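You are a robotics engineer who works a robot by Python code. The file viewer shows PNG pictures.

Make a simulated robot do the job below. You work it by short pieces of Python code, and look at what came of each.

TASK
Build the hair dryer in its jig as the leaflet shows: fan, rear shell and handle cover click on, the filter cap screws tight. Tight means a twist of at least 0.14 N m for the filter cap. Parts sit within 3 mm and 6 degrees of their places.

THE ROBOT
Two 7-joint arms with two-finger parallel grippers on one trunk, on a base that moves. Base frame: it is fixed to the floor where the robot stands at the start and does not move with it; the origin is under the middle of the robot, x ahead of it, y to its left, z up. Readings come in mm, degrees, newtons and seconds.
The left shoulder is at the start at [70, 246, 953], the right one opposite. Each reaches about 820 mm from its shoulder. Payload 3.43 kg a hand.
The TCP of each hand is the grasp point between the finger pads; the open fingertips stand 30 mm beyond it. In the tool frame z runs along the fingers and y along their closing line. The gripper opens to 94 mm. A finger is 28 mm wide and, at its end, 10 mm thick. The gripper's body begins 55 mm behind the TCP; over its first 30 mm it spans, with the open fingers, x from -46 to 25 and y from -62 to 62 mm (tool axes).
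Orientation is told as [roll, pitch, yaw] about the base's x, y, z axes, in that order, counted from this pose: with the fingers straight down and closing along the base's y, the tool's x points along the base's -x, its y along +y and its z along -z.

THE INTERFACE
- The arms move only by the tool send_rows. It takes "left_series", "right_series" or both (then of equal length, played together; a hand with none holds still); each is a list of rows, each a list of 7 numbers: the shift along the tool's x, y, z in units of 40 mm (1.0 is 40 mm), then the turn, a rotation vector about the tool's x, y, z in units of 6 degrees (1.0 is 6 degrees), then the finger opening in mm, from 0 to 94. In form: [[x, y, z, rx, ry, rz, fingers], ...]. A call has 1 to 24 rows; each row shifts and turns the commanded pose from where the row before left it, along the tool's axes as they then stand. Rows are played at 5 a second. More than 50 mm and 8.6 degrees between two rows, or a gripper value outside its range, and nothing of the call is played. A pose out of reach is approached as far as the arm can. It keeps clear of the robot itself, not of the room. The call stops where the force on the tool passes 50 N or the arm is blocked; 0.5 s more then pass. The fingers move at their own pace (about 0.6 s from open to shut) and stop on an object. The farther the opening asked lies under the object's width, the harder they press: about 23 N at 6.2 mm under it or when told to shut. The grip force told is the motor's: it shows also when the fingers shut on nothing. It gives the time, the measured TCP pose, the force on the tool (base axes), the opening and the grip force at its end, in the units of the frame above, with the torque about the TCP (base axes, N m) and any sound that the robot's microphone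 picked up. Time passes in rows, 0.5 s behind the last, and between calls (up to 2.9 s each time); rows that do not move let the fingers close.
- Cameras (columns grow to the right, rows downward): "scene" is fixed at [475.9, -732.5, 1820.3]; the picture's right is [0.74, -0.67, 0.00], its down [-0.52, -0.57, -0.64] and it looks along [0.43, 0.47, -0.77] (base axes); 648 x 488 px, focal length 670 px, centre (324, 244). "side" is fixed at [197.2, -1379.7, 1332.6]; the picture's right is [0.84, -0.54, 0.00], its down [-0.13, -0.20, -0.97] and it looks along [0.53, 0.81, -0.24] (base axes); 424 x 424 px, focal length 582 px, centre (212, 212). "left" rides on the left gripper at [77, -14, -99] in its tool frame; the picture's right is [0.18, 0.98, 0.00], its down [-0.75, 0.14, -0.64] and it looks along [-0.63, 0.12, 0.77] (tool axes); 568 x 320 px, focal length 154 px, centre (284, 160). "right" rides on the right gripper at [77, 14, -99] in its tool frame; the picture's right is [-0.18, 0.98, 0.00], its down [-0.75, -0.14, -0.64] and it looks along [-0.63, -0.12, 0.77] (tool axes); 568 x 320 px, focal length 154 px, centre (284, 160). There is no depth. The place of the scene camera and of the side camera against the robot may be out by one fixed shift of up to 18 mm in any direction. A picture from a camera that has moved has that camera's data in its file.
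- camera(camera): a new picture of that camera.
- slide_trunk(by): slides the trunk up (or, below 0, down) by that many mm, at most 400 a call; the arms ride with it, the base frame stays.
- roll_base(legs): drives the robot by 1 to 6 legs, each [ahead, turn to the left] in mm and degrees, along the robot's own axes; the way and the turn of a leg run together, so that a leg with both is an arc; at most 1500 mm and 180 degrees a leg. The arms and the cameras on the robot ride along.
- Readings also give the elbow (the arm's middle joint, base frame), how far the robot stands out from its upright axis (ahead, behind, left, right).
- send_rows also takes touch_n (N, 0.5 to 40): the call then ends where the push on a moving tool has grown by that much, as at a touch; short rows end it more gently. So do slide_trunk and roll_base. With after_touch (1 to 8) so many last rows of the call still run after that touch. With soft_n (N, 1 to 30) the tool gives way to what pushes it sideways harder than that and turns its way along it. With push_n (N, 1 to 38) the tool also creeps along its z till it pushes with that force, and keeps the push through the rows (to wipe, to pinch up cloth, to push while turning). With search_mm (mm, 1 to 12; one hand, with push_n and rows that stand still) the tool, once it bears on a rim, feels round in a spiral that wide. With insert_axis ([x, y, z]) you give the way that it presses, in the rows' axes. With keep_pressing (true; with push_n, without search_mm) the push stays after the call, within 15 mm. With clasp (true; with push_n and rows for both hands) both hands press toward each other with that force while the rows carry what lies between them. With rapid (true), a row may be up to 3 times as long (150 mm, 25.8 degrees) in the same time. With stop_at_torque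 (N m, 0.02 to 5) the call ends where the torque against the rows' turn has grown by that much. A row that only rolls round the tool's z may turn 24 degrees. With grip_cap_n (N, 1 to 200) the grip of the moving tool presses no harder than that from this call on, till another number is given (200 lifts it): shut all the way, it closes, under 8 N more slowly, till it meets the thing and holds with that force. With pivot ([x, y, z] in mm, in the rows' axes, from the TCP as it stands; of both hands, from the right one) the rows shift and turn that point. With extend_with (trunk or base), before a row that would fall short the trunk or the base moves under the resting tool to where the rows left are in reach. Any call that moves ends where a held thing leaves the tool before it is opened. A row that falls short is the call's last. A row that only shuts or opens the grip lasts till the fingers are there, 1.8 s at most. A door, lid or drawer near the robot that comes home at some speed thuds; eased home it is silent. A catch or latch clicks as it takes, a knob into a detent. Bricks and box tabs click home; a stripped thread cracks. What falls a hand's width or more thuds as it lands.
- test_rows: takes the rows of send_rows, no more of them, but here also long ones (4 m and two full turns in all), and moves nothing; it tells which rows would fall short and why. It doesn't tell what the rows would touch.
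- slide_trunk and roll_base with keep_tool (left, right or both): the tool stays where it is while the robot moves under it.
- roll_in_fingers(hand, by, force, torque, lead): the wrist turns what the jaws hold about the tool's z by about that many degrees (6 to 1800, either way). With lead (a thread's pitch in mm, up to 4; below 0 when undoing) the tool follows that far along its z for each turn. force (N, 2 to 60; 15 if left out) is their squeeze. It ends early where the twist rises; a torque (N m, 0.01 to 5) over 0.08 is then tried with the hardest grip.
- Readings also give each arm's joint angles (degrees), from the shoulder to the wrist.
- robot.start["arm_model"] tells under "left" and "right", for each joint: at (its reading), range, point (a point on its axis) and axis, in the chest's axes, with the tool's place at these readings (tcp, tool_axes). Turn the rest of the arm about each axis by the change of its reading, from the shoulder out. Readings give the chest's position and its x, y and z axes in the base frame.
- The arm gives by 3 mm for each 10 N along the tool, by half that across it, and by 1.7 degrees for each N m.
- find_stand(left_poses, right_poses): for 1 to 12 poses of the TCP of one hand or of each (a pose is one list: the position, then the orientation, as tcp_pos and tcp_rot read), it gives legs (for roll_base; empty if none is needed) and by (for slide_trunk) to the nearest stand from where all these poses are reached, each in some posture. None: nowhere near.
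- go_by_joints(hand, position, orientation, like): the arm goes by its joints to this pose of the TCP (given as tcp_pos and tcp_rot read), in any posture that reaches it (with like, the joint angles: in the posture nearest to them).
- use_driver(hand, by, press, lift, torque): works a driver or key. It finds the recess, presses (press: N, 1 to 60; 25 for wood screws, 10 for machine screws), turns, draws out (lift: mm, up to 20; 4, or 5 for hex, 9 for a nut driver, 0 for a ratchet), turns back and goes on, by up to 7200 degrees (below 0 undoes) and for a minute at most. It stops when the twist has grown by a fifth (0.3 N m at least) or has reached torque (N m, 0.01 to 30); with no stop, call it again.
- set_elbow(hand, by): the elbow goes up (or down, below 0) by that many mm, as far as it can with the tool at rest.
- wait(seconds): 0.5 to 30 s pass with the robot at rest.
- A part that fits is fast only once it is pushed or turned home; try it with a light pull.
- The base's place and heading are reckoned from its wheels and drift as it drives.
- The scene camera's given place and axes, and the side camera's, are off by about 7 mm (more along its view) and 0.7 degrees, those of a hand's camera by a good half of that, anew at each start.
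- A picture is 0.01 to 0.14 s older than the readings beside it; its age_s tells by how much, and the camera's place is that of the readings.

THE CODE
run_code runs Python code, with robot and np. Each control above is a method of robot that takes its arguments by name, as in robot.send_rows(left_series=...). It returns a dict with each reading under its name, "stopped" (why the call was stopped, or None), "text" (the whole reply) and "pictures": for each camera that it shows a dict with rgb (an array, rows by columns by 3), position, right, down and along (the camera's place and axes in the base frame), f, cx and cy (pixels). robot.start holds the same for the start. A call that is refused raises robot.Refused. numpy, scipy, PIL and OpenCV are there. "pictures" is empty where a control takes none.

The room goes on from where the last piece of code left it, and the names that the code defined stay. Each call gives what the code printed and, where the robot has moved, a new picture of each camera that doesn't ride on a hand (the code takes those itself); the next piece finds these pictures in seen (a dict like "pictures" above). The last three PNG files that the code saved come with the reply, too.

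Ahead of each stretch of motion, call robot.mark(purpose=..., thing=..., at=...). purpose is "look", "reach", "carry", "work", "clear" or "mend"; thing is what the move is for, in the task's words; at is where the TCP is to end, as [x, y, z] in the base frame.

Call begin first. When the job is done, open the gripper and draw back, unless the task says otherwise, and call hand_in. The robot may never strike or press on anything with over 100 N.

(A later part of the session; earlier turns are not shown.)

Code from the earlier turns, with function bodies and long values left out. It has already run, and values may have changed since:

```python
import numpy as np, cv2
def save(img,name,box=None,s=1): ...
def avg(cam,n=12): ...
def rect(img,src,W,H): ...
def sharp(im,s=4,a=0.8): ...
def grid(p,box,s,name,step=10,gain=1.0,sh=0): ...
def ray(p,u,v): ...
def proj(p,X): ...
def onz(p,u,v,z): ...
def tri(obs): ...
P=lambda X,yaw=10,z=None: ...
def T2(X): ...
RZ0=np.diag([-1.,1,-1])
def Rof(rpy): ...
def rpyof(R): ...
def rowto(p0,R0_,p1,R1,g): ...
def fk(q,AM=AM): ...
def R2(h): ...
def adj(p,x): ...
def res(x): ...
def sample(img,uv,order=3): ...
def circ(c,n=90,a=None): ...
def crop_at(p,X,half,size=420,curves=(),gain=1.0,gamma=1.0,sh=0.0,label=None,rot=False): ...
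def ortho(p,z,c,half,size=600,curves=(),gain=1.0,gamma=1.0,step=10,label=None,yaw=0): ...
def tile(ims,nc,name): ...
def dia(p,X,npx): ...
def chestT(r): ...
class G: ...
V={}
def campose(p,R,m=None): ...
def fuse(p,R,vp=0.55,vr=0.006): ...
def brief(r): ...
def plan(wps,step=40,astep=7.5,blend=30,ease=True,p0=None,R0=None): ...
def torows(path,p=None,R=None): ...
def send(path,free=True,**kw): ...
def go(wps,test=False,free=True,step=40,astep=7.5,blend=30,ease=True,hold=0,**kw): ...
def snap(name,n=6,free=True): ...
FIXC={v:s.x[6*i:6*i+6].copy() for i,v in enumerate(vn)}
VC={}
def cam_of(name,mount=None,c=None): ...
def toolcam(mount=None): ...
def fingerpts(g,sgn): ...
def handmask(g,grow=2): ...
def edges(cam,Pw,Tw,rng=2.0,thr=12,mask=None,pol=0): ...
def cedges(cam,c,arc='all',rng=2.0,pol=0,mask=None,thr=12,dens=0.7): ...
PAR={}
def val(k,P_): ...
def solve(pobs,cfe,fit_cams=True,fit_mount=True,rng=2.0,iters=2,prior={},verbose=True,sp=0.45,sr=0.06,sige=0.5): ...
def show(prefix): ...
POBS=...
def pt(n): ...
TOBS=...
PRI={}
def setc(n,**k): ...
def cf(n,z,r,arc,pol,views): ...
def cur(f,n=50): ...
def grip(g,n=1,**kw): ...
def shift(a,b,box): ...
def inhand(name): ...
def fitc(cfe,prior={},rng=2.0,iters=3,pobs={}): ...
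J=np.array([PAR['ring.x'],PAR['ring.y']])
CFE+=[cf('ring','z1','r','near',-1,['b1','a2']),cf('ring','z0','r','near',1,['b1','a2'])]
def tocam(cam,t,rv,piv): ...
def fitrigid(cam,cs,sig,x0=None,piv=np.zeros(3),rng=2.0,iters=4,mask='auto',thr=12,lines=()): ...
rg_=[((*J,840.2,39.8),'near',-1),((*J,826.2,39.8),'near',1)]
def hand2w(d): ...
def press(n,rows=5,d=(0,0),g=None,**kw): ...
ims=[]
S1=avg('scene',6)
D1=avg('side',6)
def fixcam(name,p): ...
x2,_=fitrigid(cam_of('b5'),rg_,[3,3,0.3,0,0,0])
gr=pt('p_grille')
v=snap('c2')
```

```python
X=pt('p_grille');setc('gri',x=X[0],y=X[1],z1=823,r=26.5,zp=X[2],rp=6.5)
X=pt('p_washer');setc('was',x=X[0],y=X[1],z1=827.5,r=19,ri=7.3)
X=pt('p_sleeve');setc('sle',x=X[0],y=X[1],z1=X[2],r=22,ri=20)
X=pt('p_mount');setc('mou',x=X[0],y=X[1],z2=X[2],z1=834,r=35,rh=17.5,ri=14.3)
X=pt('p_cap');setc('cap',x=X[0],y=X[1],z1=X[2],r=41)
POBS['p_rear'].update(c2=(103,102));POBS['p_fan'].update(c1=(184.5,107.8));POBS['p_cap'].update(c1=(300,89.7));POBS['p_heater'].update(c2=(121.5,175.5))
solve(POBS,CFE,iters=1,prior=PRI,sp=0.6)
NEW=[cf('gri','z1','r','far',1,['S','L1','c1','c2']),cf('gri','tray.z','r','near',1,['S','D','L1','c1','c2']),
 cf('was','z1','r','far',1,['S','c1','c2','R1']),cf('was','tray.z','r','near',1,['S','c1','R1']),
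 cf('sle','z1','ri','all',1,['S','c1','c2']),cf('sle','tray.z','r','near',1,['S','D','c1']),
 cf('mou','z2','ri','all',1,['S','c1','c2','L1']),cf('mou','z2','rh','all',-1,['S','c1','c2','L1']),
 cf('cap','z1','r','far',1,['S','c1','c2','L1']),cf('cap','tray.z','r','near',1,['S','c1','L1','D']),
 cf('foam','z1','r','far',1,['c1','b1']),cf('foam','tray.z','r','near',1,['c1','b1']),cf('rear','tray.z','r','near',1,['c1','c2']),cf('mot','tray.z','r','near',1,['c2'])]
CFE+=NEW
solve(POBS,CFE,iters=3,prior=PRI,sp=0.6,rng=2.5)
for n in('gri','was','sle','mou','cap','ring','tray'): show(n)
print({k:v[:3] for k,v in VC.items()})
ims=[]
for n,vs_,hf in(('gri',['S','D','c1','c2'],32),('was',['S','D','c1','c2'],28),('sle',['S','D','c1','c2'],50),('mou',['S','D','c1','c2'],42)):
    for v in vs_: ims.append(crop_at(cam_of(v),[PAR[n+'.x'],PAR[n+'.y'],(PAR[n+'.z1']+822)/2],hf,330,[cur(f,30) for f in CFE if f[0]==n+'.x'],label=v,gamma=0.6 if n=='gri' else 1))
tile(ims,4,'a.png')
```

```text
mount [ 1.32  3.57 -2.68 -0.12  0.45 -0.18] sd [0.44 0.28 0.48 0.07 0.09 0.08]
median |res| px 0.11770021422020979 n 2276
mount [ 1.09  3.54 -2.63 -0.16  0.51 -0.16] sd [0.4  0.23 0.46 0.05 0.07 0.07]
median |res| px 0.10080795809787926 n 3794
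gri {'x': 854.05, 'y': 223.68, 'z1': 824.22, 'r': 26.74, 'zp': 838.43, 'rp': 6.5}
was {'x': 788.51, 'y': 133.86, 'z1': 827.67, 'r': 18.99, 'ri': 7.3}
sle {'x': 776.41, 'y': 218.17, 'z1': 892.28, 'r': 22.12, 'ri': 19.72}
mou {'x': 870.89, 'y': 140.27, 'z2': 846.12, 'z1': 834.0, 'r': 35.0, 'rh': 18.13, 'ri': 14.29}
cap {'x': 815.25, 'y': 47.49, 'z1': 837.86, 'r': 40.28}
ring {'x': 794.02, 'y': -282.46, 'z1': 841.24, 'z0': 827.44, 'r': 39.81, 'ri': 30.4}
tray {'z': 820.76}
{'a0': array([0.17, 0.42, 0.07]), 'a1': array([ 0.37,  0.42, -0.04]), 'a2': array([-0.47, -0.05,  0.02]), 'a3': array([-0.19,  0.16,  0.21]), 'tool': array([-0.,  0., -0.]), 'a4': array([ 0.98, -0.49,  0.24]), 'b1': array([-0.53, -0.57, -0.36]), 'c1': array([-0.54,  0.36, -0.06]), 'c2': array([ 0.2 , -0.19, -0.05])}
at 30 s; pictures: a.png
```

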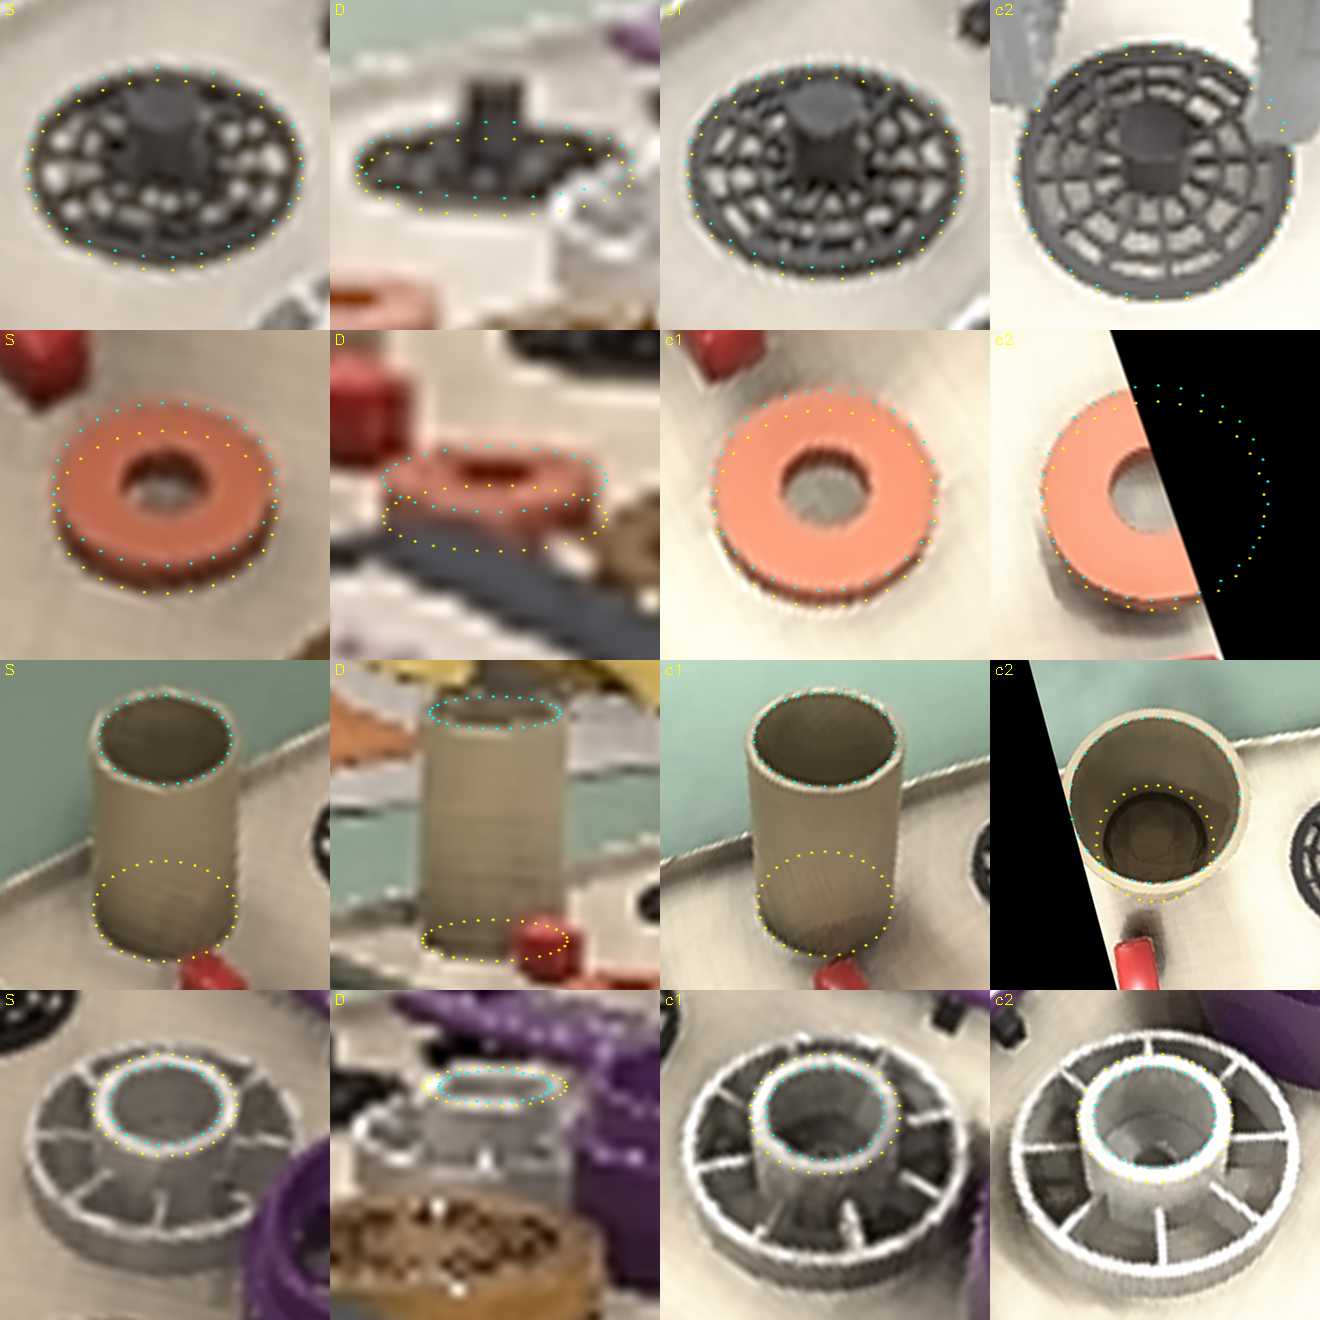

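```python
tc=toolcam()
def onplane(p,u,v,n,d): r_=ray(p,u,v);n=np.array(n,float);return p['position']+r_*(d-p['position']@n)/(r_@n)
for uv in((237.9,116.8),(231,115.3),(227,116.5),(218.5,129.5),(211,129.5),(186,166)): print(uv,onplane(tc,*uv,[1,0,0],14))
c=np.array([PAR['gri.x'],PAR['gri.y']])-VC['c2'][:2]*0.5
go([([*c,880],None,26),([*c,857],None,26)],step=20,blend=10,hold=1)
r=grip(0);v=snap('c3',free=False);h=inhand('c3')
zt=820.8-G.p[2]
gm=[((0,0,zt+3.2,26.74),'far',1),((0,0,zt,26.74),'near',1)]
xg,cv_=fitrigid(cam_of(h),gm,[3,1,0.3,.1,.1,0],piv=[0,0,-25])
tile([crop_at(cam_of(h),[0,0,-32],36,600,cv_,gamma=0.7)],1,'a.png')
```

```text
(237.9, 116.8) [ 14.   -39.98  29.47]
(231, 115.3) [ 14.   -46.15  30.09]
(227, 116.5) [ 14.   -48.63  26.51]
(218.5, 129.5) [ 14.   -48.51   3.17]
(211, 129.5) [ 14.   -53.37   1.51]
(186, 166) [ 14.   -52.37 -38.93]
t 31.6 stop None | tcp [854.3, 223.6, 858.1] [0.0, -0.1, 14.8] | est [854.  223.7 857.2] [ 0.04 -0.01 14.91] | F [-0.1, 0.3, 4.7] T [-0.13, 0.02, 0.02] | w 25.8 gf 0.2 | q [154.7, 36.2, -91.0, 109.4, 53.1, -49.2, -34.5] elb [726.6, 20.5, 1282.5] chest 1083.5
  >> left joints allow a turn about the tool's z of: [150.0, -210.0]
t 32.1 stop None | tcp [854.5, 223.5, 858.4] [0.0, -0.1, 14.8] | est [854.1 223.7 857.5] [ 0.03 -0.03 14.89] | F [-0.1, -0.4, 7.1] T [-0.02, 0.05, 0.01] | w 12.6 gf 22.8 | q [154.8, 36.1, -91.0, 109.5, 53.1, -49.1, -34.6] elb [726.6, 20.5, 1282.5] chest 1083.4
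  >> left joints allow a turn about the tool's z of: [150.0, -210.0]
c3 cam-based tcp [855.  225.1 858. ] [ 0.06 -0.11 15.  ] est [854.1 223.7 857.5]
pose [-1.28  0.04 -0.14  0.    0.   -0.  ] sd [0.13 0.11 0.27 0.1  0.1  0.  ] n [11, 42] med [0.12, 0.05] mad 0.1
at 32 s; pictures: scene, side, a.png
```

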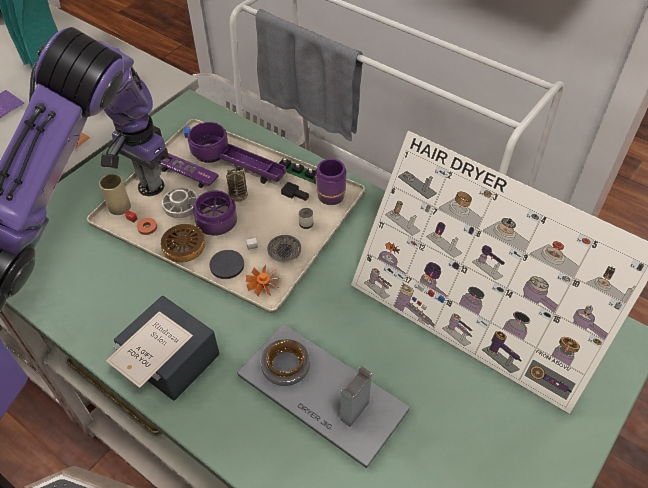

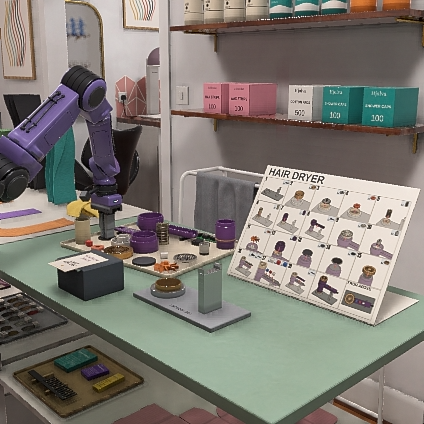

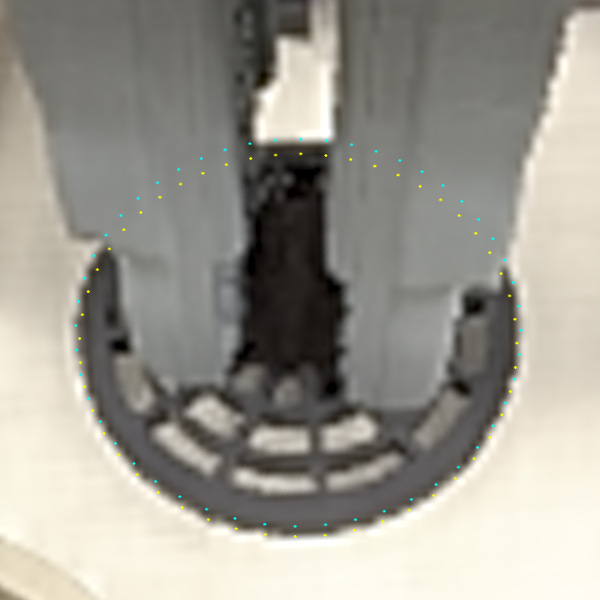

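```python
tc=toolcam()
def fingerfit(name):
    v=V[name];cam=toolcam();cam['rgb']=v['rgb'];out=[]
    for sg in(-1,1):
        Q=np.linspace([10,sg*v['g']/2,30],[-10,sg*v['g']/2,30],16)
        i,e,n=edges(cam,Q,(np.tile([0,-sg,1.],(16,1)),np.tile([1.,0,0],(16,1))),2.5,15)
        ys=[onplane(cam,*q,[0,0,1],30)[1] for q in e]
        Q=np.linspace([14,sg*(v['g']/2+1.5),30],[14,sg*(v['g']/2+6),30],6)
        i,e,n=edges(cam,Q,(np.tile([1.,0,0.3],(6,1)),np.tile([0,1.,0],(6,1))),3.5,15)
        xs=[onplane(cam,*q,[0,0,1],30)[0] for q in e]
        out+=[np.median(ys),np.std(ys),np.median(xs)]
    print(name,v['g'],np.array(out),'gap',round(out[3]-out[0],2),'mid',round((out[3]+out[0])/2,2))
for n in('a0','a1','a2','a3','a4','b5','c1','c2'): fingerfit(n)
ims=[]
for n in('c1','c2','c3'):
    g=V[n]['g'];cam=cam_of(inhand(n))
    cs=[np.array([[x,sg*(g/2+y),-z] for x in np.linspace(-14,14,8) for y in (0,)]) for z in(30,34) for sg in(-1,1)]
    ims.append(crop_at(cam,[0,0,-30],32,440,cs,gamma=0.8))
tile(ims,3,'a.png')
D2=avg('side',6);S2=avg('scene',6)
cs=[np.array([G.p+G.R@[x,y,z] for x in(-14,14) for y in(-16,16)]) for z in(30,34,2)]
tile([crop_at(fixcam('D',D2),G.p-[0,0,10],60,600,cs,gain=1.3),crop_at(fixcam('S',S2),G.p-[0,0,10],60,600,cs,gain=1.3)],2,'b.png')
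```

```text
a0 94.1 [-46.67   0.28  14.11  46.56   0.09  13.95] gap 93.23 mid -0.05
a1 94.1 [-47.27   0.28  15.84  46.6    0.1   13.92] gap 93.88 mid -0.33
a2 80.3 [-40.03   0.01  14.05  39.73   0.42  13.94] gap 79.76 mid -0.15
a3 80.3 [-40.04   0.02  13.94  39.84   0.38  13.81] gap 79.88 mid -0.1
a4 74.0 [-37.26   0.6   14.01  36.93   1.    13.99] gap 74.19 mid -0.16
b5 69.6 [-33.75   1.51  14.11  34.74   1.76  14.14] gap 68.5 mid 0.5
c1 39.6 [-19.94   0.28  13.97  19.95   0.82  13.94] gap 39.89 mid 0.0
c2 29.5 [-14.41   0.7   14.27  15.03   0.82  14.06] gap 29.44 mid 0.31
at 32 s; pictures: a.png, b.png
```

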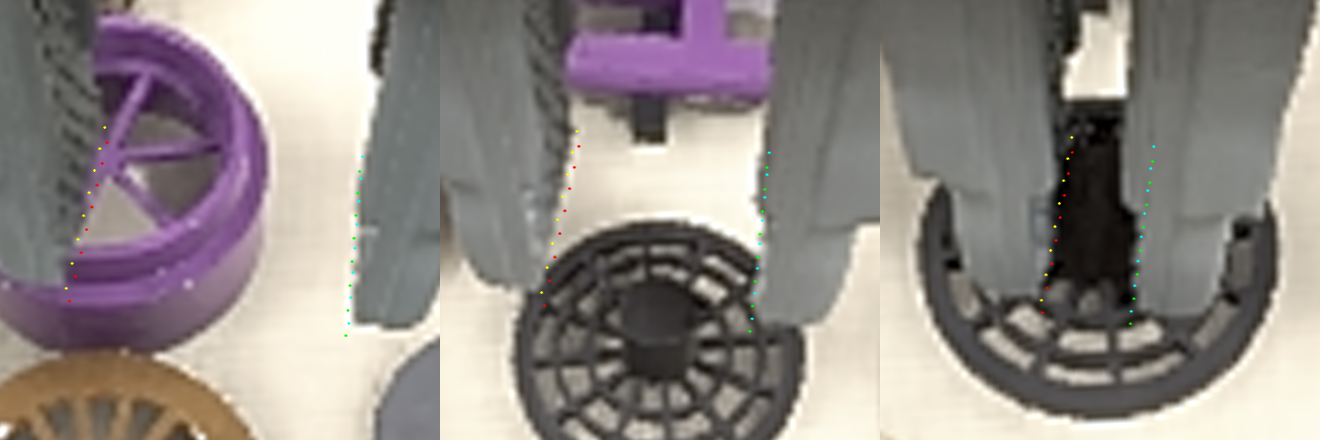

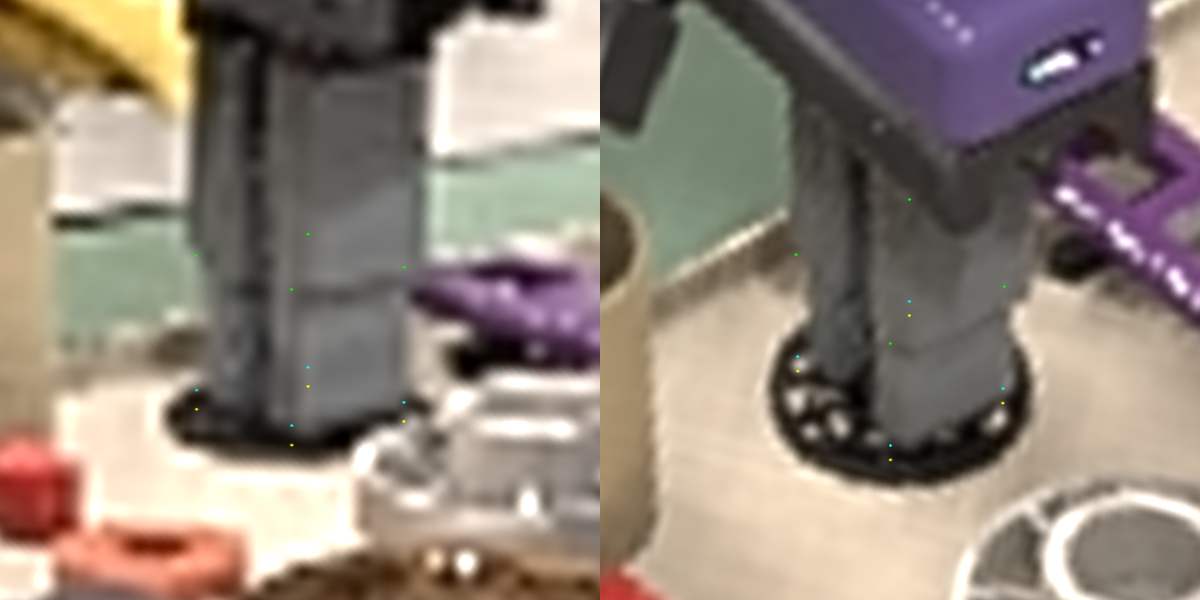

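```python
TIP=34.0
J=np.array([794.1,-282.5])
def tgt(center,off,yaw): return np.asarray(center)-R2(yaw)@np.asarray(off)
t=tgt(J,xg[:2],15)
robot.mark(purpose='carry',thing='outlet grille',at=[*t,870])
go([([*G.p[:2],945],None),([*t,945],[0,0,15]),([*t,897],None)],blend=45,hold=2,test=True)
v=snap('d1');h=inhand('d1')
xg2,cvg=fitrigid(cam_of(h),[((0,0,-37.3+3.2,26.74),'far',1),((0,0,-37.3,26.74),'near',1)],[2,0.3,0.1,.1,.1,0],x0=[-1.3,0,0,0,0,0],rng=1.2)
RG=[((0,0,841.2,39.8),'near',-1),((0,0,827.4,39.8),'near',1)]
x2,cv3=fitrigid(cam_of('d1'),RG,[3,3,0.5,0,0,0],x0=[*J,0,0,0,0])
tile([crop_at(cam_of(h),[0,0,-45],50,600,cvg,gamma=0.7),crop_at(cam_of('d1'),G.p-[0,0,45],50,600,cv3+[circ((*x2[:2],851,30),40)],gamma=0.7)],2,'a.png')
```

```text
t 36.4 stop None | tcp [796.9, -285.0, 894.1] [0.3, 0.3, 15.5] | est [ 796.2 -283.8  895.4] [ 0.07  0.07 15.12] | F [-0.5, -0.1, -0.3] T [-0.01, -0.01, -0.01] | w 12.6 gf 23.3 | q [144.8, -11.4, -25.4, 110.4, 47.5, -53.4, 49.6] elb [565.1, -183.7, 1303.0] chest 1083.5
  >> left joints allow a turn about the tool's z of: [300.0, -40.0]
d1 cam-based tcp [ 797.  -283.3  894. ] [ 0.28  0.3  15.4 ] est [ 796.5 -283.6  894.9]
pose [-1.42  0.06  0.01  0.01 -0.01 -0.  ] sd [0.16 0.13 0.1  0.1  0.1  0.  ] n [11, 21] med [-0.19, -0.01] mad 0.22
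pose [ 793.48 -280.36    0.21   -0.      0.     -0.  ] sd [0.11 0.11 0.48 0.   0.   0.  ] n [41, 41] med [0.01, -0.02] mad 0.09
at 36 s; pictures: scene, side, a.png
```

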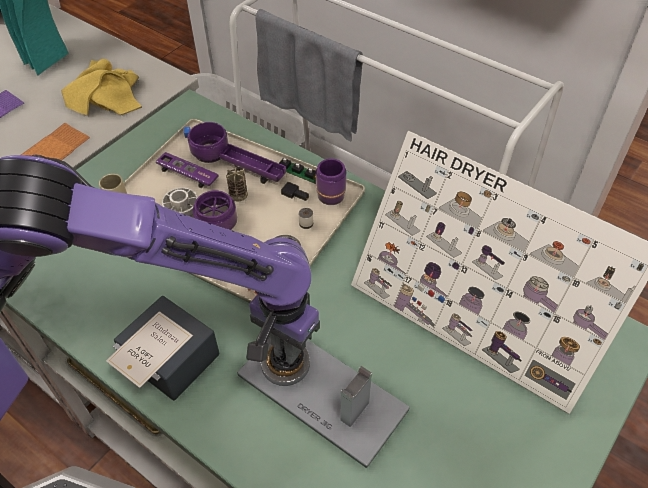

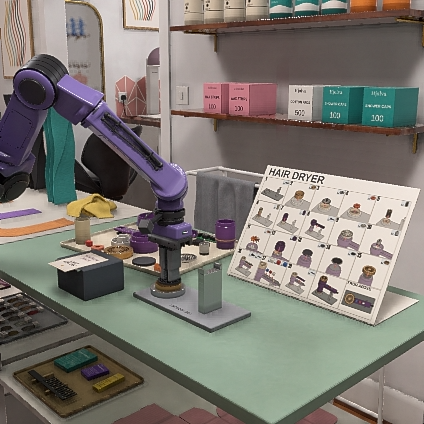

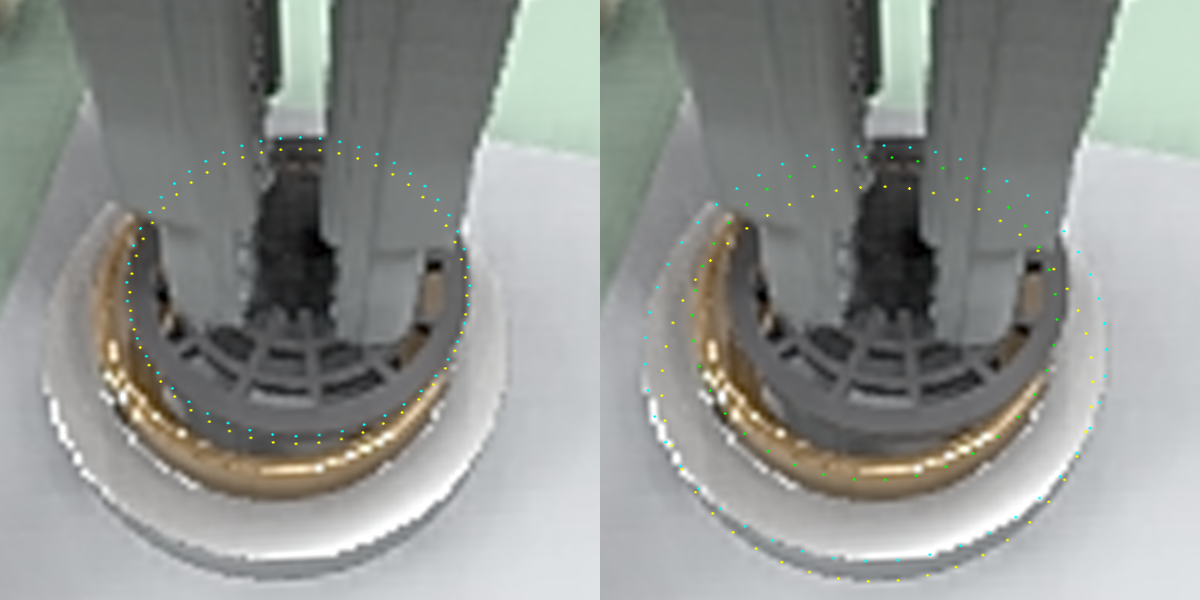

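```python
def held(off,zoff=0): return G.p+G.R@RZ0@np.r_[off[0],off[1],zoff]
def ringat(name,ext=()):
    x,cv_=fitrigid(cam_of(name),RG+list(ext),[3,3,0.4,0,0,0],x0=[*J,0,0,0,0],rng=3);return x,cv_
d=x2[:2]-held([-1.35,0.05],-37)[:2];print(d)
go([([*(G.p[:2]+d),891.5],None)],hold=2)
v=snap('d2')
x2,cv3=ringat('d2');print('err',x2[:2]-held([-1.35,0.05],-37)[:2])
tile([crop_at(cam_of('d2'),G.p-[0,0,40],45,700,cv3+[circ((*x2[:2],851,30),40)],gamma=0.7)],1,'a.png')
```

```text
[-1.6  3.5]
t 37.1 stop None | tcp [796.1, -281.4, 891.0] [0.3, 0.3, 15.5] | est [ 795.2 -280.5  891.4] [ 0.15  0.16 15.25] | F [0.7, 0.3, -0.3] T [-0.01, 0.0, 0.01] | w 12.6 gf 22.9 | q [144.9, -11.2, -25.4, 111.3, 47.5, -52.6, 48.7] elb [562.8, -181.9, 1302.6] chest 1083.5
  >> left joints allow a turn about the tool's z of: [300.0, -40.0]
d2 cam-based tcp [ 796.2 -280.3  891.3] [ 0.43  0.38 15.43] est [ 795.4 -280.4  891.4]
pose [ 793.09 -281.8     0.07   -0.     -0.     -0.  ] sd [0.1  0.11 0.39 0.   0.   0.  ] n [41, 41] med [-0.05, 0.0] mad 0.1
err [-0.86 -1.17]
at 37 s; pictures: scene, side, a.png
```

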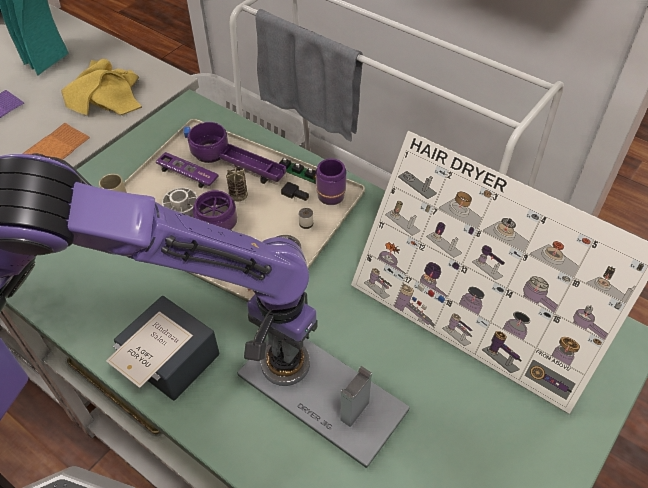

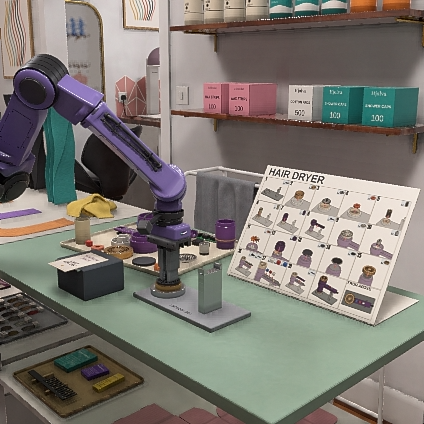

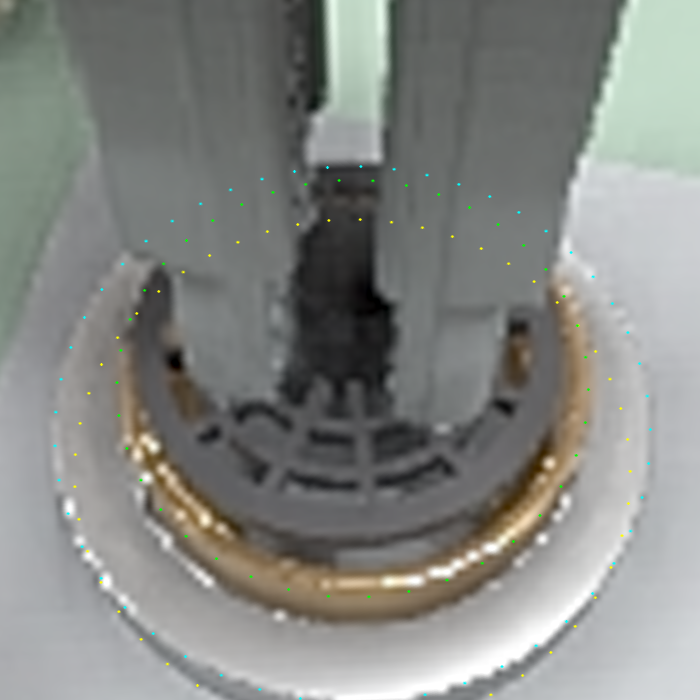

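```python
def lower(xy,z,touch=4,step=3,first=0.5,**kw):
    z0=G.p[2];zs=[z0-first,z0-first-1.0]+list(np.arange(z0-first-1.0-step*0.7,z,-step))+[z]
    R=G.R.copy();ax=R[:,2]/-R[2,2] if abs(R[2,2])>0.999 else np.array([0,0,-1.])
    return send([(np.r_[xy,z0]+ax*(z0-zz),R,G.g) for zz in zs if zz>=z],touch_n=touch,**kw)
r=lower(G.p[:2]+[-0.7,-0.9],866,touch=4)
v=snap('d3',free=False)
x2,cv3=ringat('d3');print('err',x2[:2]-held([-1.35,0.05],-37)[:2])
tile([crop_at(cam_of('d3'),G.p-[0,0,35],45,600,cv3,gamma=0.7)],1,'a.png')
```

```text
t 39.8 stop stopped in row 11 (left hand): the force on the tool changed by as much as was asked; the commanded pose now lies on the row's line, as far along as the tool got | tcp [795.8, -280.9, 870.2] [0.3, 0.2, 15.5] | est [ 795.8 -280.9  870.2] [ 0.3  0.2 15.5] | F [0.0, -0.4, 0.3] T [0.0, -0.03, -0.01] | w 12.6 gf 22.6 | q [142.3, -10.1, -24.5, 111.0, 47.5, -49.1, 47.2] elb [573.0, -185.0, 1293.4] chest 1083.5
  >> left joints allow a turn about the tool's z of: [300.0, -50.0]
  >> stopped in row 11 (left hand): the force on the tool changed by as much as was asked; the commanded pose now lies on the row's line, as far along as the tool got
d3 cam-based tcp [ 797.4 -281.2  870.3] [ 0.26  0.26 15.49] est [ 795.8 -280.9  870.2]
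pose [ 793.76 -281.12    0.12   -0.      0.      0.  ] sd [0.1  0.1  0.38 0.   0.   0.  ] n [42, 42] med [-0.04, -0.01] mad 0.1
err [-0.54 -0.06]
at 40 s; pictures: scene, side, a.png
```

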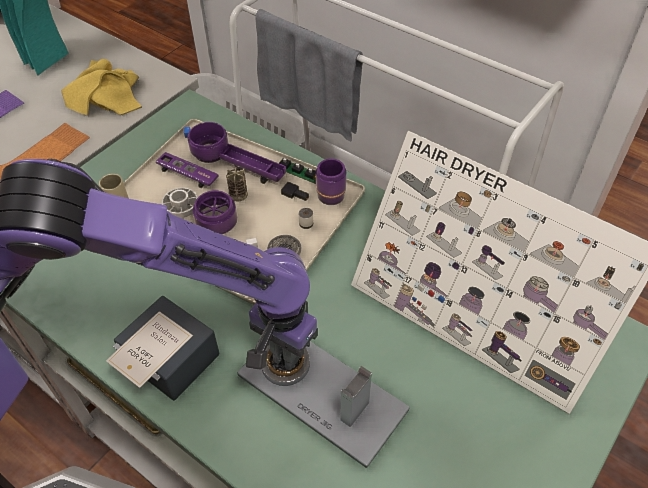

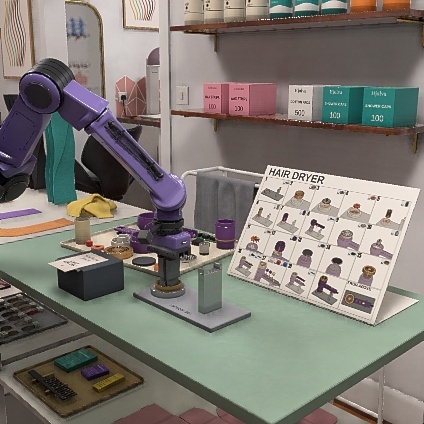

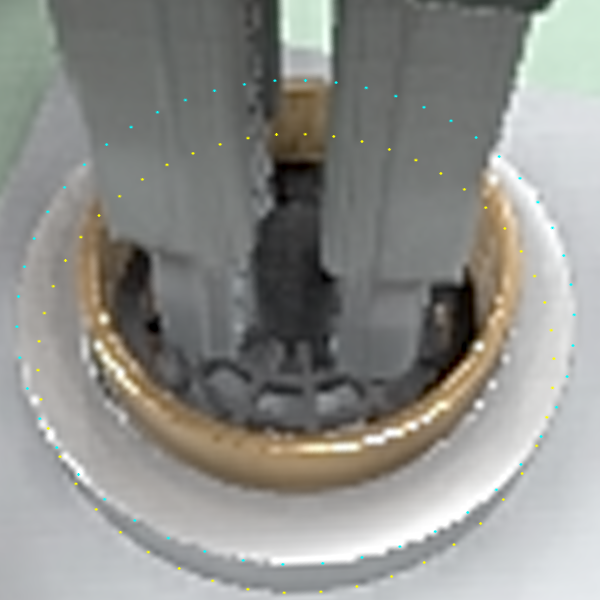

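```python
G.p=np.array([796.3,-281.1,870.2])
robot.mark(purpose='clear',thing='outlet grille',at=[796,-281,930])
send([(G.p.copy(),G.R.copy(),18.5)],free=False)
c=np.array([PAR['was.x'],PAR['was.y']])
robot.mark(purpose='reach',thing='washer',at=[*c,858])
go([([796,-281,900],None,18.5),([796,-281,945],None,18.5),([c[0],c[1]-25,950],[0,0,-65],48),([*c,885],None,48)],blend=40,hold=2,test=True)
v=snap('e1')
NEW=[cf('was','z1','r','far',1,['e1']),cf('was','tray.z','r','near',1,['e1']),cf('was','z1','ri','far',1,['e1','c1','S']),cf('cap','tray.z','r','near',1,['e1']),cf('sle','z1','ri','all',1,['e1']),cf('mou','z2','ri','all',1,['e1']),cf('rear','tray.z','r','near',1,['e1']),
 cf('ring','z1','r','near',-1,['d1','d2']),cf('ring','z0','r','near',1,['d1','d2'])]
CFE+=NEW
solve(POBS,CFE,iters=3,prior=PRI,sp=0.7,rng=2.5,sr=0.1)
for n in('was','ring','tray'): show(n)
print({k:v[:3] for k,v in VC.items()})
grid(v,(0,0,568,200),2.4,'a.png',step=20)
tile([crop_at(cam_of('e1'),[*c,825],45,600,[cur(f,30) for f in NEW[:3]])],1,'b.png')
```

```text
t 40.4 stop None | tcp [795.8, -280.9, 870.0] [0.3, 0.2, 15.5] | est [ 796.3 -281.1  870.2] [ 0.3  0.2 15.5] | F [-0.4, 0.3, 0.1] T [0.01, 0.03, -0.02] | w 18.7 gf 0.1 | q [142.2, -10.1, -24.5, 111.0, 47.5, -49.1, 47.2] elb [572.8, -190.2, 1293.0] chest 1083.5
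  >> left joints allow a turn about the tool's z of: [300.0, -50.0]
t 44.4 stop None | tcp [791.9, 133.7, 884.3] [-0.1, -0.2, -65.4] | est [790.7 133.8 884.5] [ -0.05  -0.11 -65.22] | F [-0.3, 0.2, 0.0] T [0.0, -0.01, -0.01] | w 47.9 gf 0.2 | q [155.0, 15.9, -85.4, 132.3, 52.9, -43.6, -113.7] elb [663.4, -46.6, 1327.0] chest 1083.4
  >> left joints allow a turn about the tool's z of: [70.0, -290.0]
e1 cam-based tcp [790.7 133.3 884.5] [ -0.14  -0.14 -65.18] est [790.7 133.6 884.5]
mount [ 1.88  3.52 -3.21 -0.12  0.47 -0.15] sd [0.36 0.26 0.48 0.06 0.06 0.07]
median |res| px 0.1017840628279381 n 4201
was {'x': 787.68, 'y': 133.28, 'z1': 829.13, 'r': 18.85, 'ri': 7.57}
ring {'x': 793.08, 'y': -281.98, 'z1': 842.48, 'z0': 828.77, 'r': 39.79, 'ri': 30.34}
tray {'z': 821.79}
{'a0': array([ 0.14,  0.59, -0.01]), 'a1': array([ 0.14,  0.56, -0.  ]), 'a2': array([-0.88, -0.  , -0.02]), 'a3': array([-0.54, -0.  ,  0.15]), 'tool': array([-0.,  0., -0.]), 'a4': array([ 0.65, -0.73,  0.26]), 'b1': array([-0.7 , -0.23, -0.13]), 'c1': array([-0.55,  0.48, -0.18]), 'c2': array([ 0.06, -0.57, -0.04]), 'd1': array([ 0.36, -1.18, -0.34]), 'd2': array([0.72, 0.19, 0.02]), 'e1': array([0.61, 0.95, 0.31])}
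at 44 s; pictures: scene, side, a.png, b.png
```

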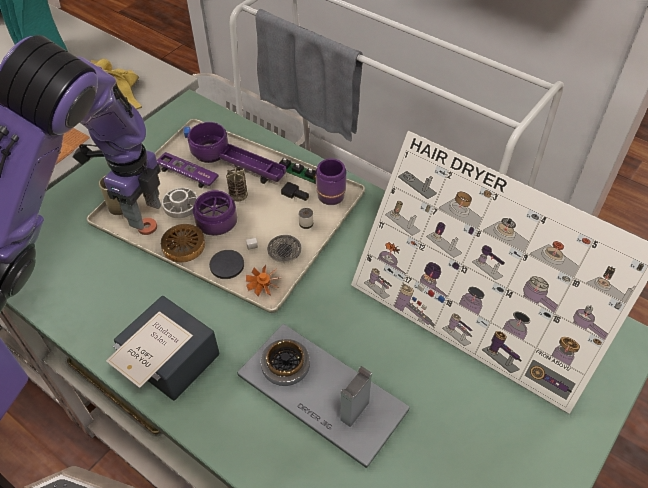

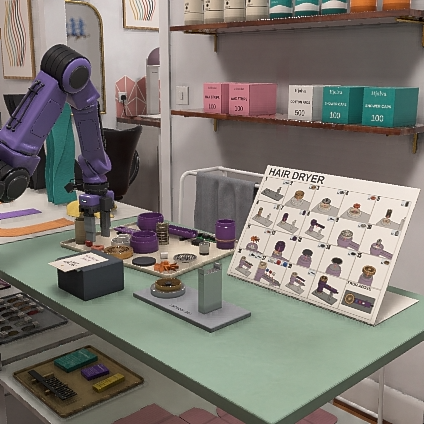

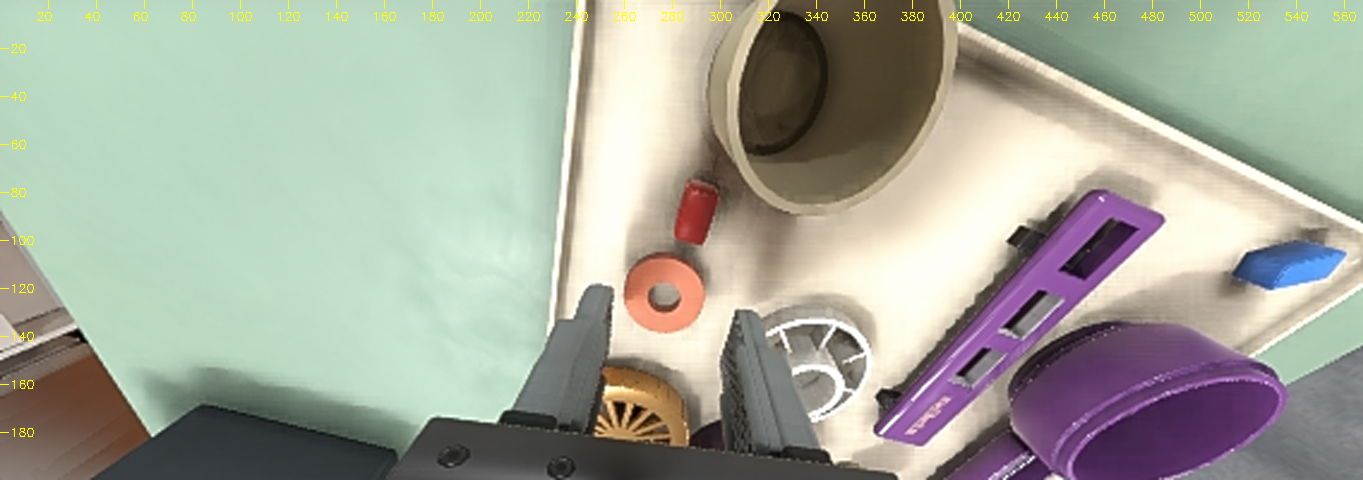

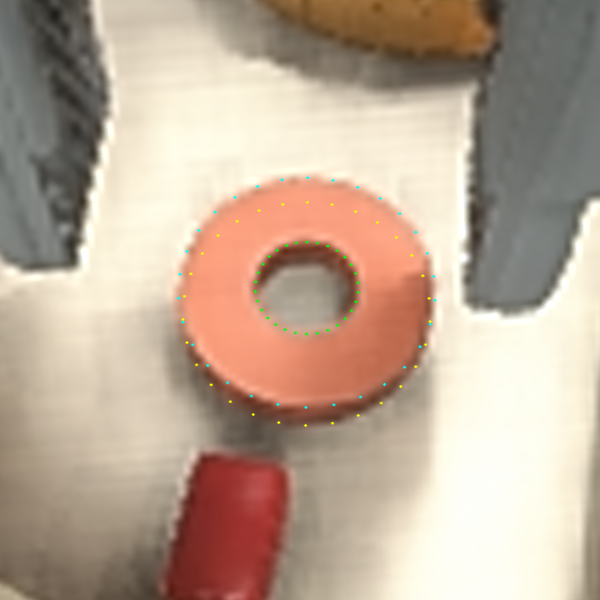

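```python
FE=[]
cam=toolcam()
for n in('a0','a1','a2','a3','a4','c1','c2','e1'):
    v=V[n];cam['rgb']=v['rgb']
    for sg in(-1,1):
        Q=np.linspace([10,sg*v['g']/2,30],[-10,sg*v['g']/2,30],16)
        i,e,nn=edges(cam,Q,(np.tile([0,-sg,1.],(16,1)),np.tile([1.,0,0],(16,1))),1.5,45,pol=1)
        if len(i)>=5:
            ys=np.array([onplane(cam,*q,[0,0,1],30)[1] for q in e]); print(n,v['g'],sg,len(i),round(np.median(ys)*sg-v['g']/2,2),round(np.std(ys),2))
            FE.append((v['g'],sg,Q[i],e,nn))
PRI2={k:(m,(5 if k[-1]!='x' else 5)) for k,(m,s_) in PRI.items()}
m0=G.mount.copy();PAR0=dict(PAR);VC0=dict(VC);FC0=dict(FIXC)
solve(POBS,CFE,iters=2,prior=PRI2,sp=0.7,rng=1.5,sr=0.1);show('tray');show('ring')
m_free=G.mount.copy()
G.mount=m0;PAR.update(PAR0);VC.update(VC0);FIXC.update(FC0)
```

```text
a0 94.1 -1 16 -0.08 0.22
a0 94.1 1 16 -0.34 0.1
a1 94.1 1 16 -0.29 0.1
a2 80.3 -1 16 0.15 0.01
a2 80.3 1 15 -0.3 0.13
a3 80.3 -1 16 0.15 0.02
a3 80.3 1 9 -0.24 0.16
c1 39.6 -1 16 0.31 0.29
c1 39.6 1 5 -0.19 0.35
c2 29.5 -1 13 -1.03 0.83
c2 29.5 1 13 0.35 0.1
e1 47.9 -1 16 0.19 0.16
e1 47.9 1 16 -0.01 0.1
mount [ 2.9   2.95 -3.03 -0.11  0.45 -0.15] sd [0.5  0.5  1.22 0.06 0.06 0.07]
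median |res| px 0.10109428284788458 n 4202
tray {'z': 821.58}
ring {'x': 792.13, 'y': -282.3, 'z1': 842.27, 'z0': 828.57, 'r': 39.79, 'ri': 30.36}
at 44 s; pictures: none, as the robot has not moved
```

```python
for n,(X,uv) in TOBS.items():
    X=[X[0]*1.01,X[1]+np.sign(X[1])*0.75,30]
    for a,x,sg in zip('xyz',X,(0.6,0.2,0.4)): PRI[n+'.'+a]=(x,sg)
solve(POBS,CFE,iters=3,prior=PRI,sp=0.7,rng=1.5,sr=0.1)
for n in('was','ring','tray','gri','noz','sle','bar','mot','mou','cap','foam','mesh','rear'): show(n)
print({k:v[:3] for k,v in VC.items()})
ZT=PAR['tray.z'];print('tip',858.1-PAR['gri.z1'],876.1-PAR['ring.z1'])
J=np.array([PAR['ring.x'],PAR['ring.y']])
RG=[((0,0,PAR['ring.z1'],PAR['ring.r']),'near',-1),((0,0,PAR['ring.z0'],PAR['ring.r']),'near',1)]
# check on the seated grille: held part and seat must coincide
xg,_=fitrigid(cam_of('hc3'),[((0,0,ZT-858.1+3.3,26.74),'far',1),((0,0,ZT-858.1,26.74),'near',1)],[3,1,0.1,.1,.1,0])
x2,_=ringat('d3');p_,R_=V['d3']['tcp'];print('seated grille err',x2[:2]-(p_+R_@RZ0@np.r_[xg[:2],-34])[:2])
xn,_=fitrigid(cam_of('ha5'),[((0,0,ZT-865.5+23,30),'far',1),((0,0,ZT-865.5,30),'near',1)],[3,1,0.1,.1,.1,0])
x2,_=ringat('b4');p_,R_=V['b4']['tcp'];print('seated nozzle err',x2[:2]-(p_+R_@RZ0@np.r_[xn[:2],-34])[:2])
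```

```text
mount [ 2.58  3.38 -4.74 -0.12  0.46 -0.15] sd [0.33 0.25 0.45 0.06 0.06 0.07]
median |res| px 0.10108398217348191 n 4191
was {'x': 787.1, 'y': 133.34, 'z1': 830.63, 'r': 18.86, 'ri': 7.57}
ring {'x': 792.48, 'y': -281.97, 'z1': 843.99, 'z0': 830.29, 'r': 39.8, 'ri': 30.35}
tray {'z': 823.29}
gri {'x': 852.51, 'y': 223.04, 'z1': 826.77, 'r': 26.67, 'zp': 838.43, 'rp': 6.5}
noz {'x': 998.4, 'y': -6.73, 'z1': 846.2, 'r': 29.87}
sle {'x': 775.03, 'y': 217.51, 'z1': 894.73, 'r': 22.02, 'ri': 19.66}
bar {'x': 1109.89, 'y': -43.43, 'z1': 900.61, 'r0': 26.45, 'ri': 22.56}
mot {'x': 1023.0, 'y': -67.05, 'z1': 849.49, 'r': 13.64}
mou {'x': 869.25, 'y': 139.82, 'z2': 848.71, 'z1': 834.0, 'r': 35.0, 'rh': 18.08, 'ri': 14.23}
cap {'x': 813.71, 'y': 47.41, 'z1': 840.32, 'r': 40.29}
foam {'x': 846.62, 'y': -46.18, 'z1': 830.43, 'r': 31.74}
mesh {'x': 946.89, 'y': -92.55, 'z1': 833.31, 'r': 32.31}
rear {'x': 899.03, 'y': 60.13, 'r': 41.18}
{'a0': array([0.04, 0.4 , 0.01]), 'a1': array([0.09, 0.31, 0.04]), 'a2': array([-0.82, -0.13, -0.03]), 'a3': array([-0.47, -0.04,  0.13]), 'tool': array([-0.,  0., -0.]), 'a4': array([ 0.73, -0.76,  0.26]), 'b1': array([-0.64, -0.3 , -0.13]), 'c1': array([-0.5 ,  0.65, -0.21]), 'c2': array([ 0.09, -0.19, -0.07]), 'd1': array([ 0.34, -0.87, -0.31]), 'd2': array([0.7 , 0.5 , 0.04]), 'e1': array([0.43, 0.47, 0.29])}
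tip 31.3280408428418 32.111435023103695
pose [-2.58 -0.19 -0.02  0.    0.01  0.  ] sd [0.1  0.11 0.1  0.1  0.1  0.  ] n [14, 42] med [0.14, 0.05] mad 0.1
pose [ 792.4  -281.8     0.05   -0.      0.      0.  ] sd [0.1  0.09 0.38 0.   0.   0.  ] n [42, 42] med [-0.02, 0.0] mad 0.09
seated grille err [-0.81 -0.17]
pose [-3.26 -0.14 -0.02 -0.    0.01  0.  ] sd [0.11 0.14 0.09 0.1  0.1  0.  ] n [30, 40] med [0.05, 0.02] mad 0.08
pose [ 794.14 -282.66    0.19    0.      0.      0.  ] sd [0.1  0.1  0.38 0.   0.   0.  ] n [42, 42] med [-0.03, 0.01] mad 0.1
seated nozzle err [-0.71 -0.08]
at 44 s; pictures: none, as the robot has not moved
```

```python
TIP=31.7;RB=0.7
c=np.array([PAR['was.x'],PAR['was.y']])-VC['e1'][:2]*0.6
go([([*c,872],[0,0,-65],46),([*c,858.6],None,46)],step=15,blend=6,hold=1)
r=grip(0);v=snap('e2');h=inhand('e2')
zt=ZT-G.p[2]
wm=[((0,0,zt+7.2,18.86),'far',1),((0,0,zt,18.86),'near',1),((0,0,zt+7.2,7.57),'far',1)]
xw,cv_=fitrigid(cam_of(h),wm,[3,1,0.4,.1,.1,0],piv=[0,0,-30])
tile([crop_at(cam_of(h),[0,0,-32],36,600,cv_)],1,'a.png')
```

```text
t 45.4 stop None | tcp [787.2, 135.0, 858.8] [-0.2, -0.2, -65.3] | est [786.9 133.6 858.7] [ -0.06  -0.06 -65.09] | F [0.5, 0.8, 0.5] T [0.01, 0.06, 0.01] | w 45.7 gf 0.0 | q [156.2, 20.4, -83.8, 132.7, 53.2, -37.4, -117.6] elb [677.6, -28.4, 1316.7] chest 1083.4
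  >> left joints allow a turn about the tool's z of: [70.0, -300.0]
t 46.0 stop None | tcp [785.8, 134.0, 857.3] [-0.1, -0.2, -65.3] | est [786.7 133.7 858.3] [ -0.07  -0.1  -65.15] | F [-0.9, 1.1, -0.4] T [-0.02, 0.0, 0.0] | w 36.8 gf 22.8 | q [156.2, 20.3, -83.7, 132.9, 53.3, -37.1, -117.7] elb [674.2, -27.1, 1319.5] chest 1083.4
  >> left joints allow a turn about the tool's z of: [70.0, -300.0]
e2 cam-based tcp [786.1 134.5 859.9] [  0.06   0.02 -65.08] est [786.6 133.9 858.6]
pose [ 0.95 -0.32  0.15 -0.   -0.01 -0.  ] sd [0.24 0.13 0.34 0.1  0.1  0.  ] n [25, 15, 17] med [-0.05, -0.08, -0.04] mad 0.08
at 46 s; pictures: scene, side, a.png
```

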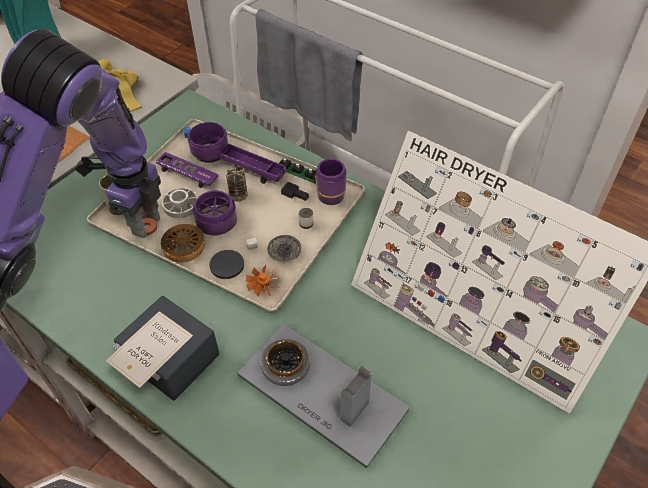

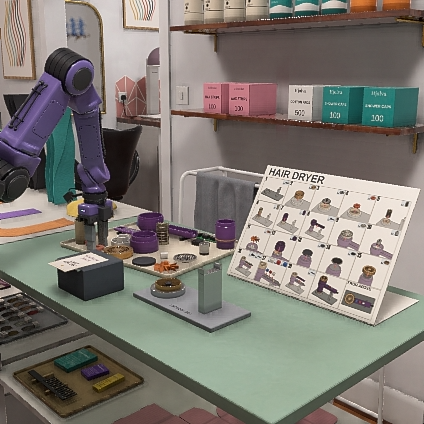

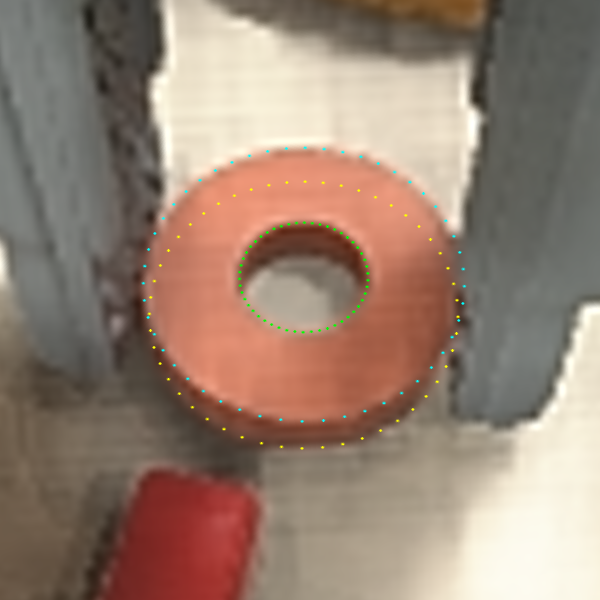

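```python
def jigat(name):
    x,cv_=ringat(name); p_,R_=V[name]['tcp']; return x[:2]+(R_@RZ0@[RB,0,0])[:2],cv_
t=tgt(J+[0.6,0],xw[:2],-50)
robot.mark(purpose='carry',thing='washer',at=[*t,886])
go([([*G.p[:2],925],None),([*t,930],[0,0,-50]),([*t,894],None)],blend=40,hold=2,test=True)
v=snap('f1');h=inhand('f1')
xw2,cvw=fitrigid(cam_of(h),[(c_,a,0) for c_,a,_ in wm],[2,0.3,0.2,.1,.1,0],x0=xw,rng=1.2)
jc,cv3=jigat('f1');print('err',jc-held(xw,-35)[:2])
tile([crop_at(cam_of(h),[0,0,-40],48,600,cvw,gamma=0.7),crop_at(cam_of('f1'),G.p-[0,0,40],48,600,cv3+[circ((*jc,854,30),40),circ((*jc,853,6.7),20)],gamma=0.7)],2,'a.png')
```

```text
t 49.6 stop None | tcp [792.8, -281.1, 893.5] [0.1, 0.1, -50.0] | est [ 792.8 -281.1  893.8] [  0.02   0.02 -50.  ] | F [-0.1, -0.8, -0.7] T [0.0, 0.03, 0.0] | w 36.8 gf 22.6 | q [146.1, -10.5, -24.1, 111.9, 45.0, -51.3, -14.9] elb [563.7, -174.2, 1306.9] chest 1083.5
  >> left joints allow a turn about the tool's z of: [240.0, -40.0]
f1 cam-based tcp [ 793.3 -282.4  893.9] [  0.11   0.15 -49.87] est [ 792.9 -281.5  893.8]
pose [ 0.84 -0.26  0.27  0.01 -0.03  0.  ] sd [0.15 0.12 0.19 0.1  0.1  0.  ] n [23, 27, 17] med [-0.35, -0.1, 0.03] mad 0.14
pose [ 792.54 -282.18    0.06    0.      0.     -0.  ] sd [0.11 0.14 0.39 0.   0.   0.  ] n [39, 31] med [0.0, -0.01] mad 0.15
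err [-0.3  -0.33]
at 50 s; pictures: scene, side, a.png
```

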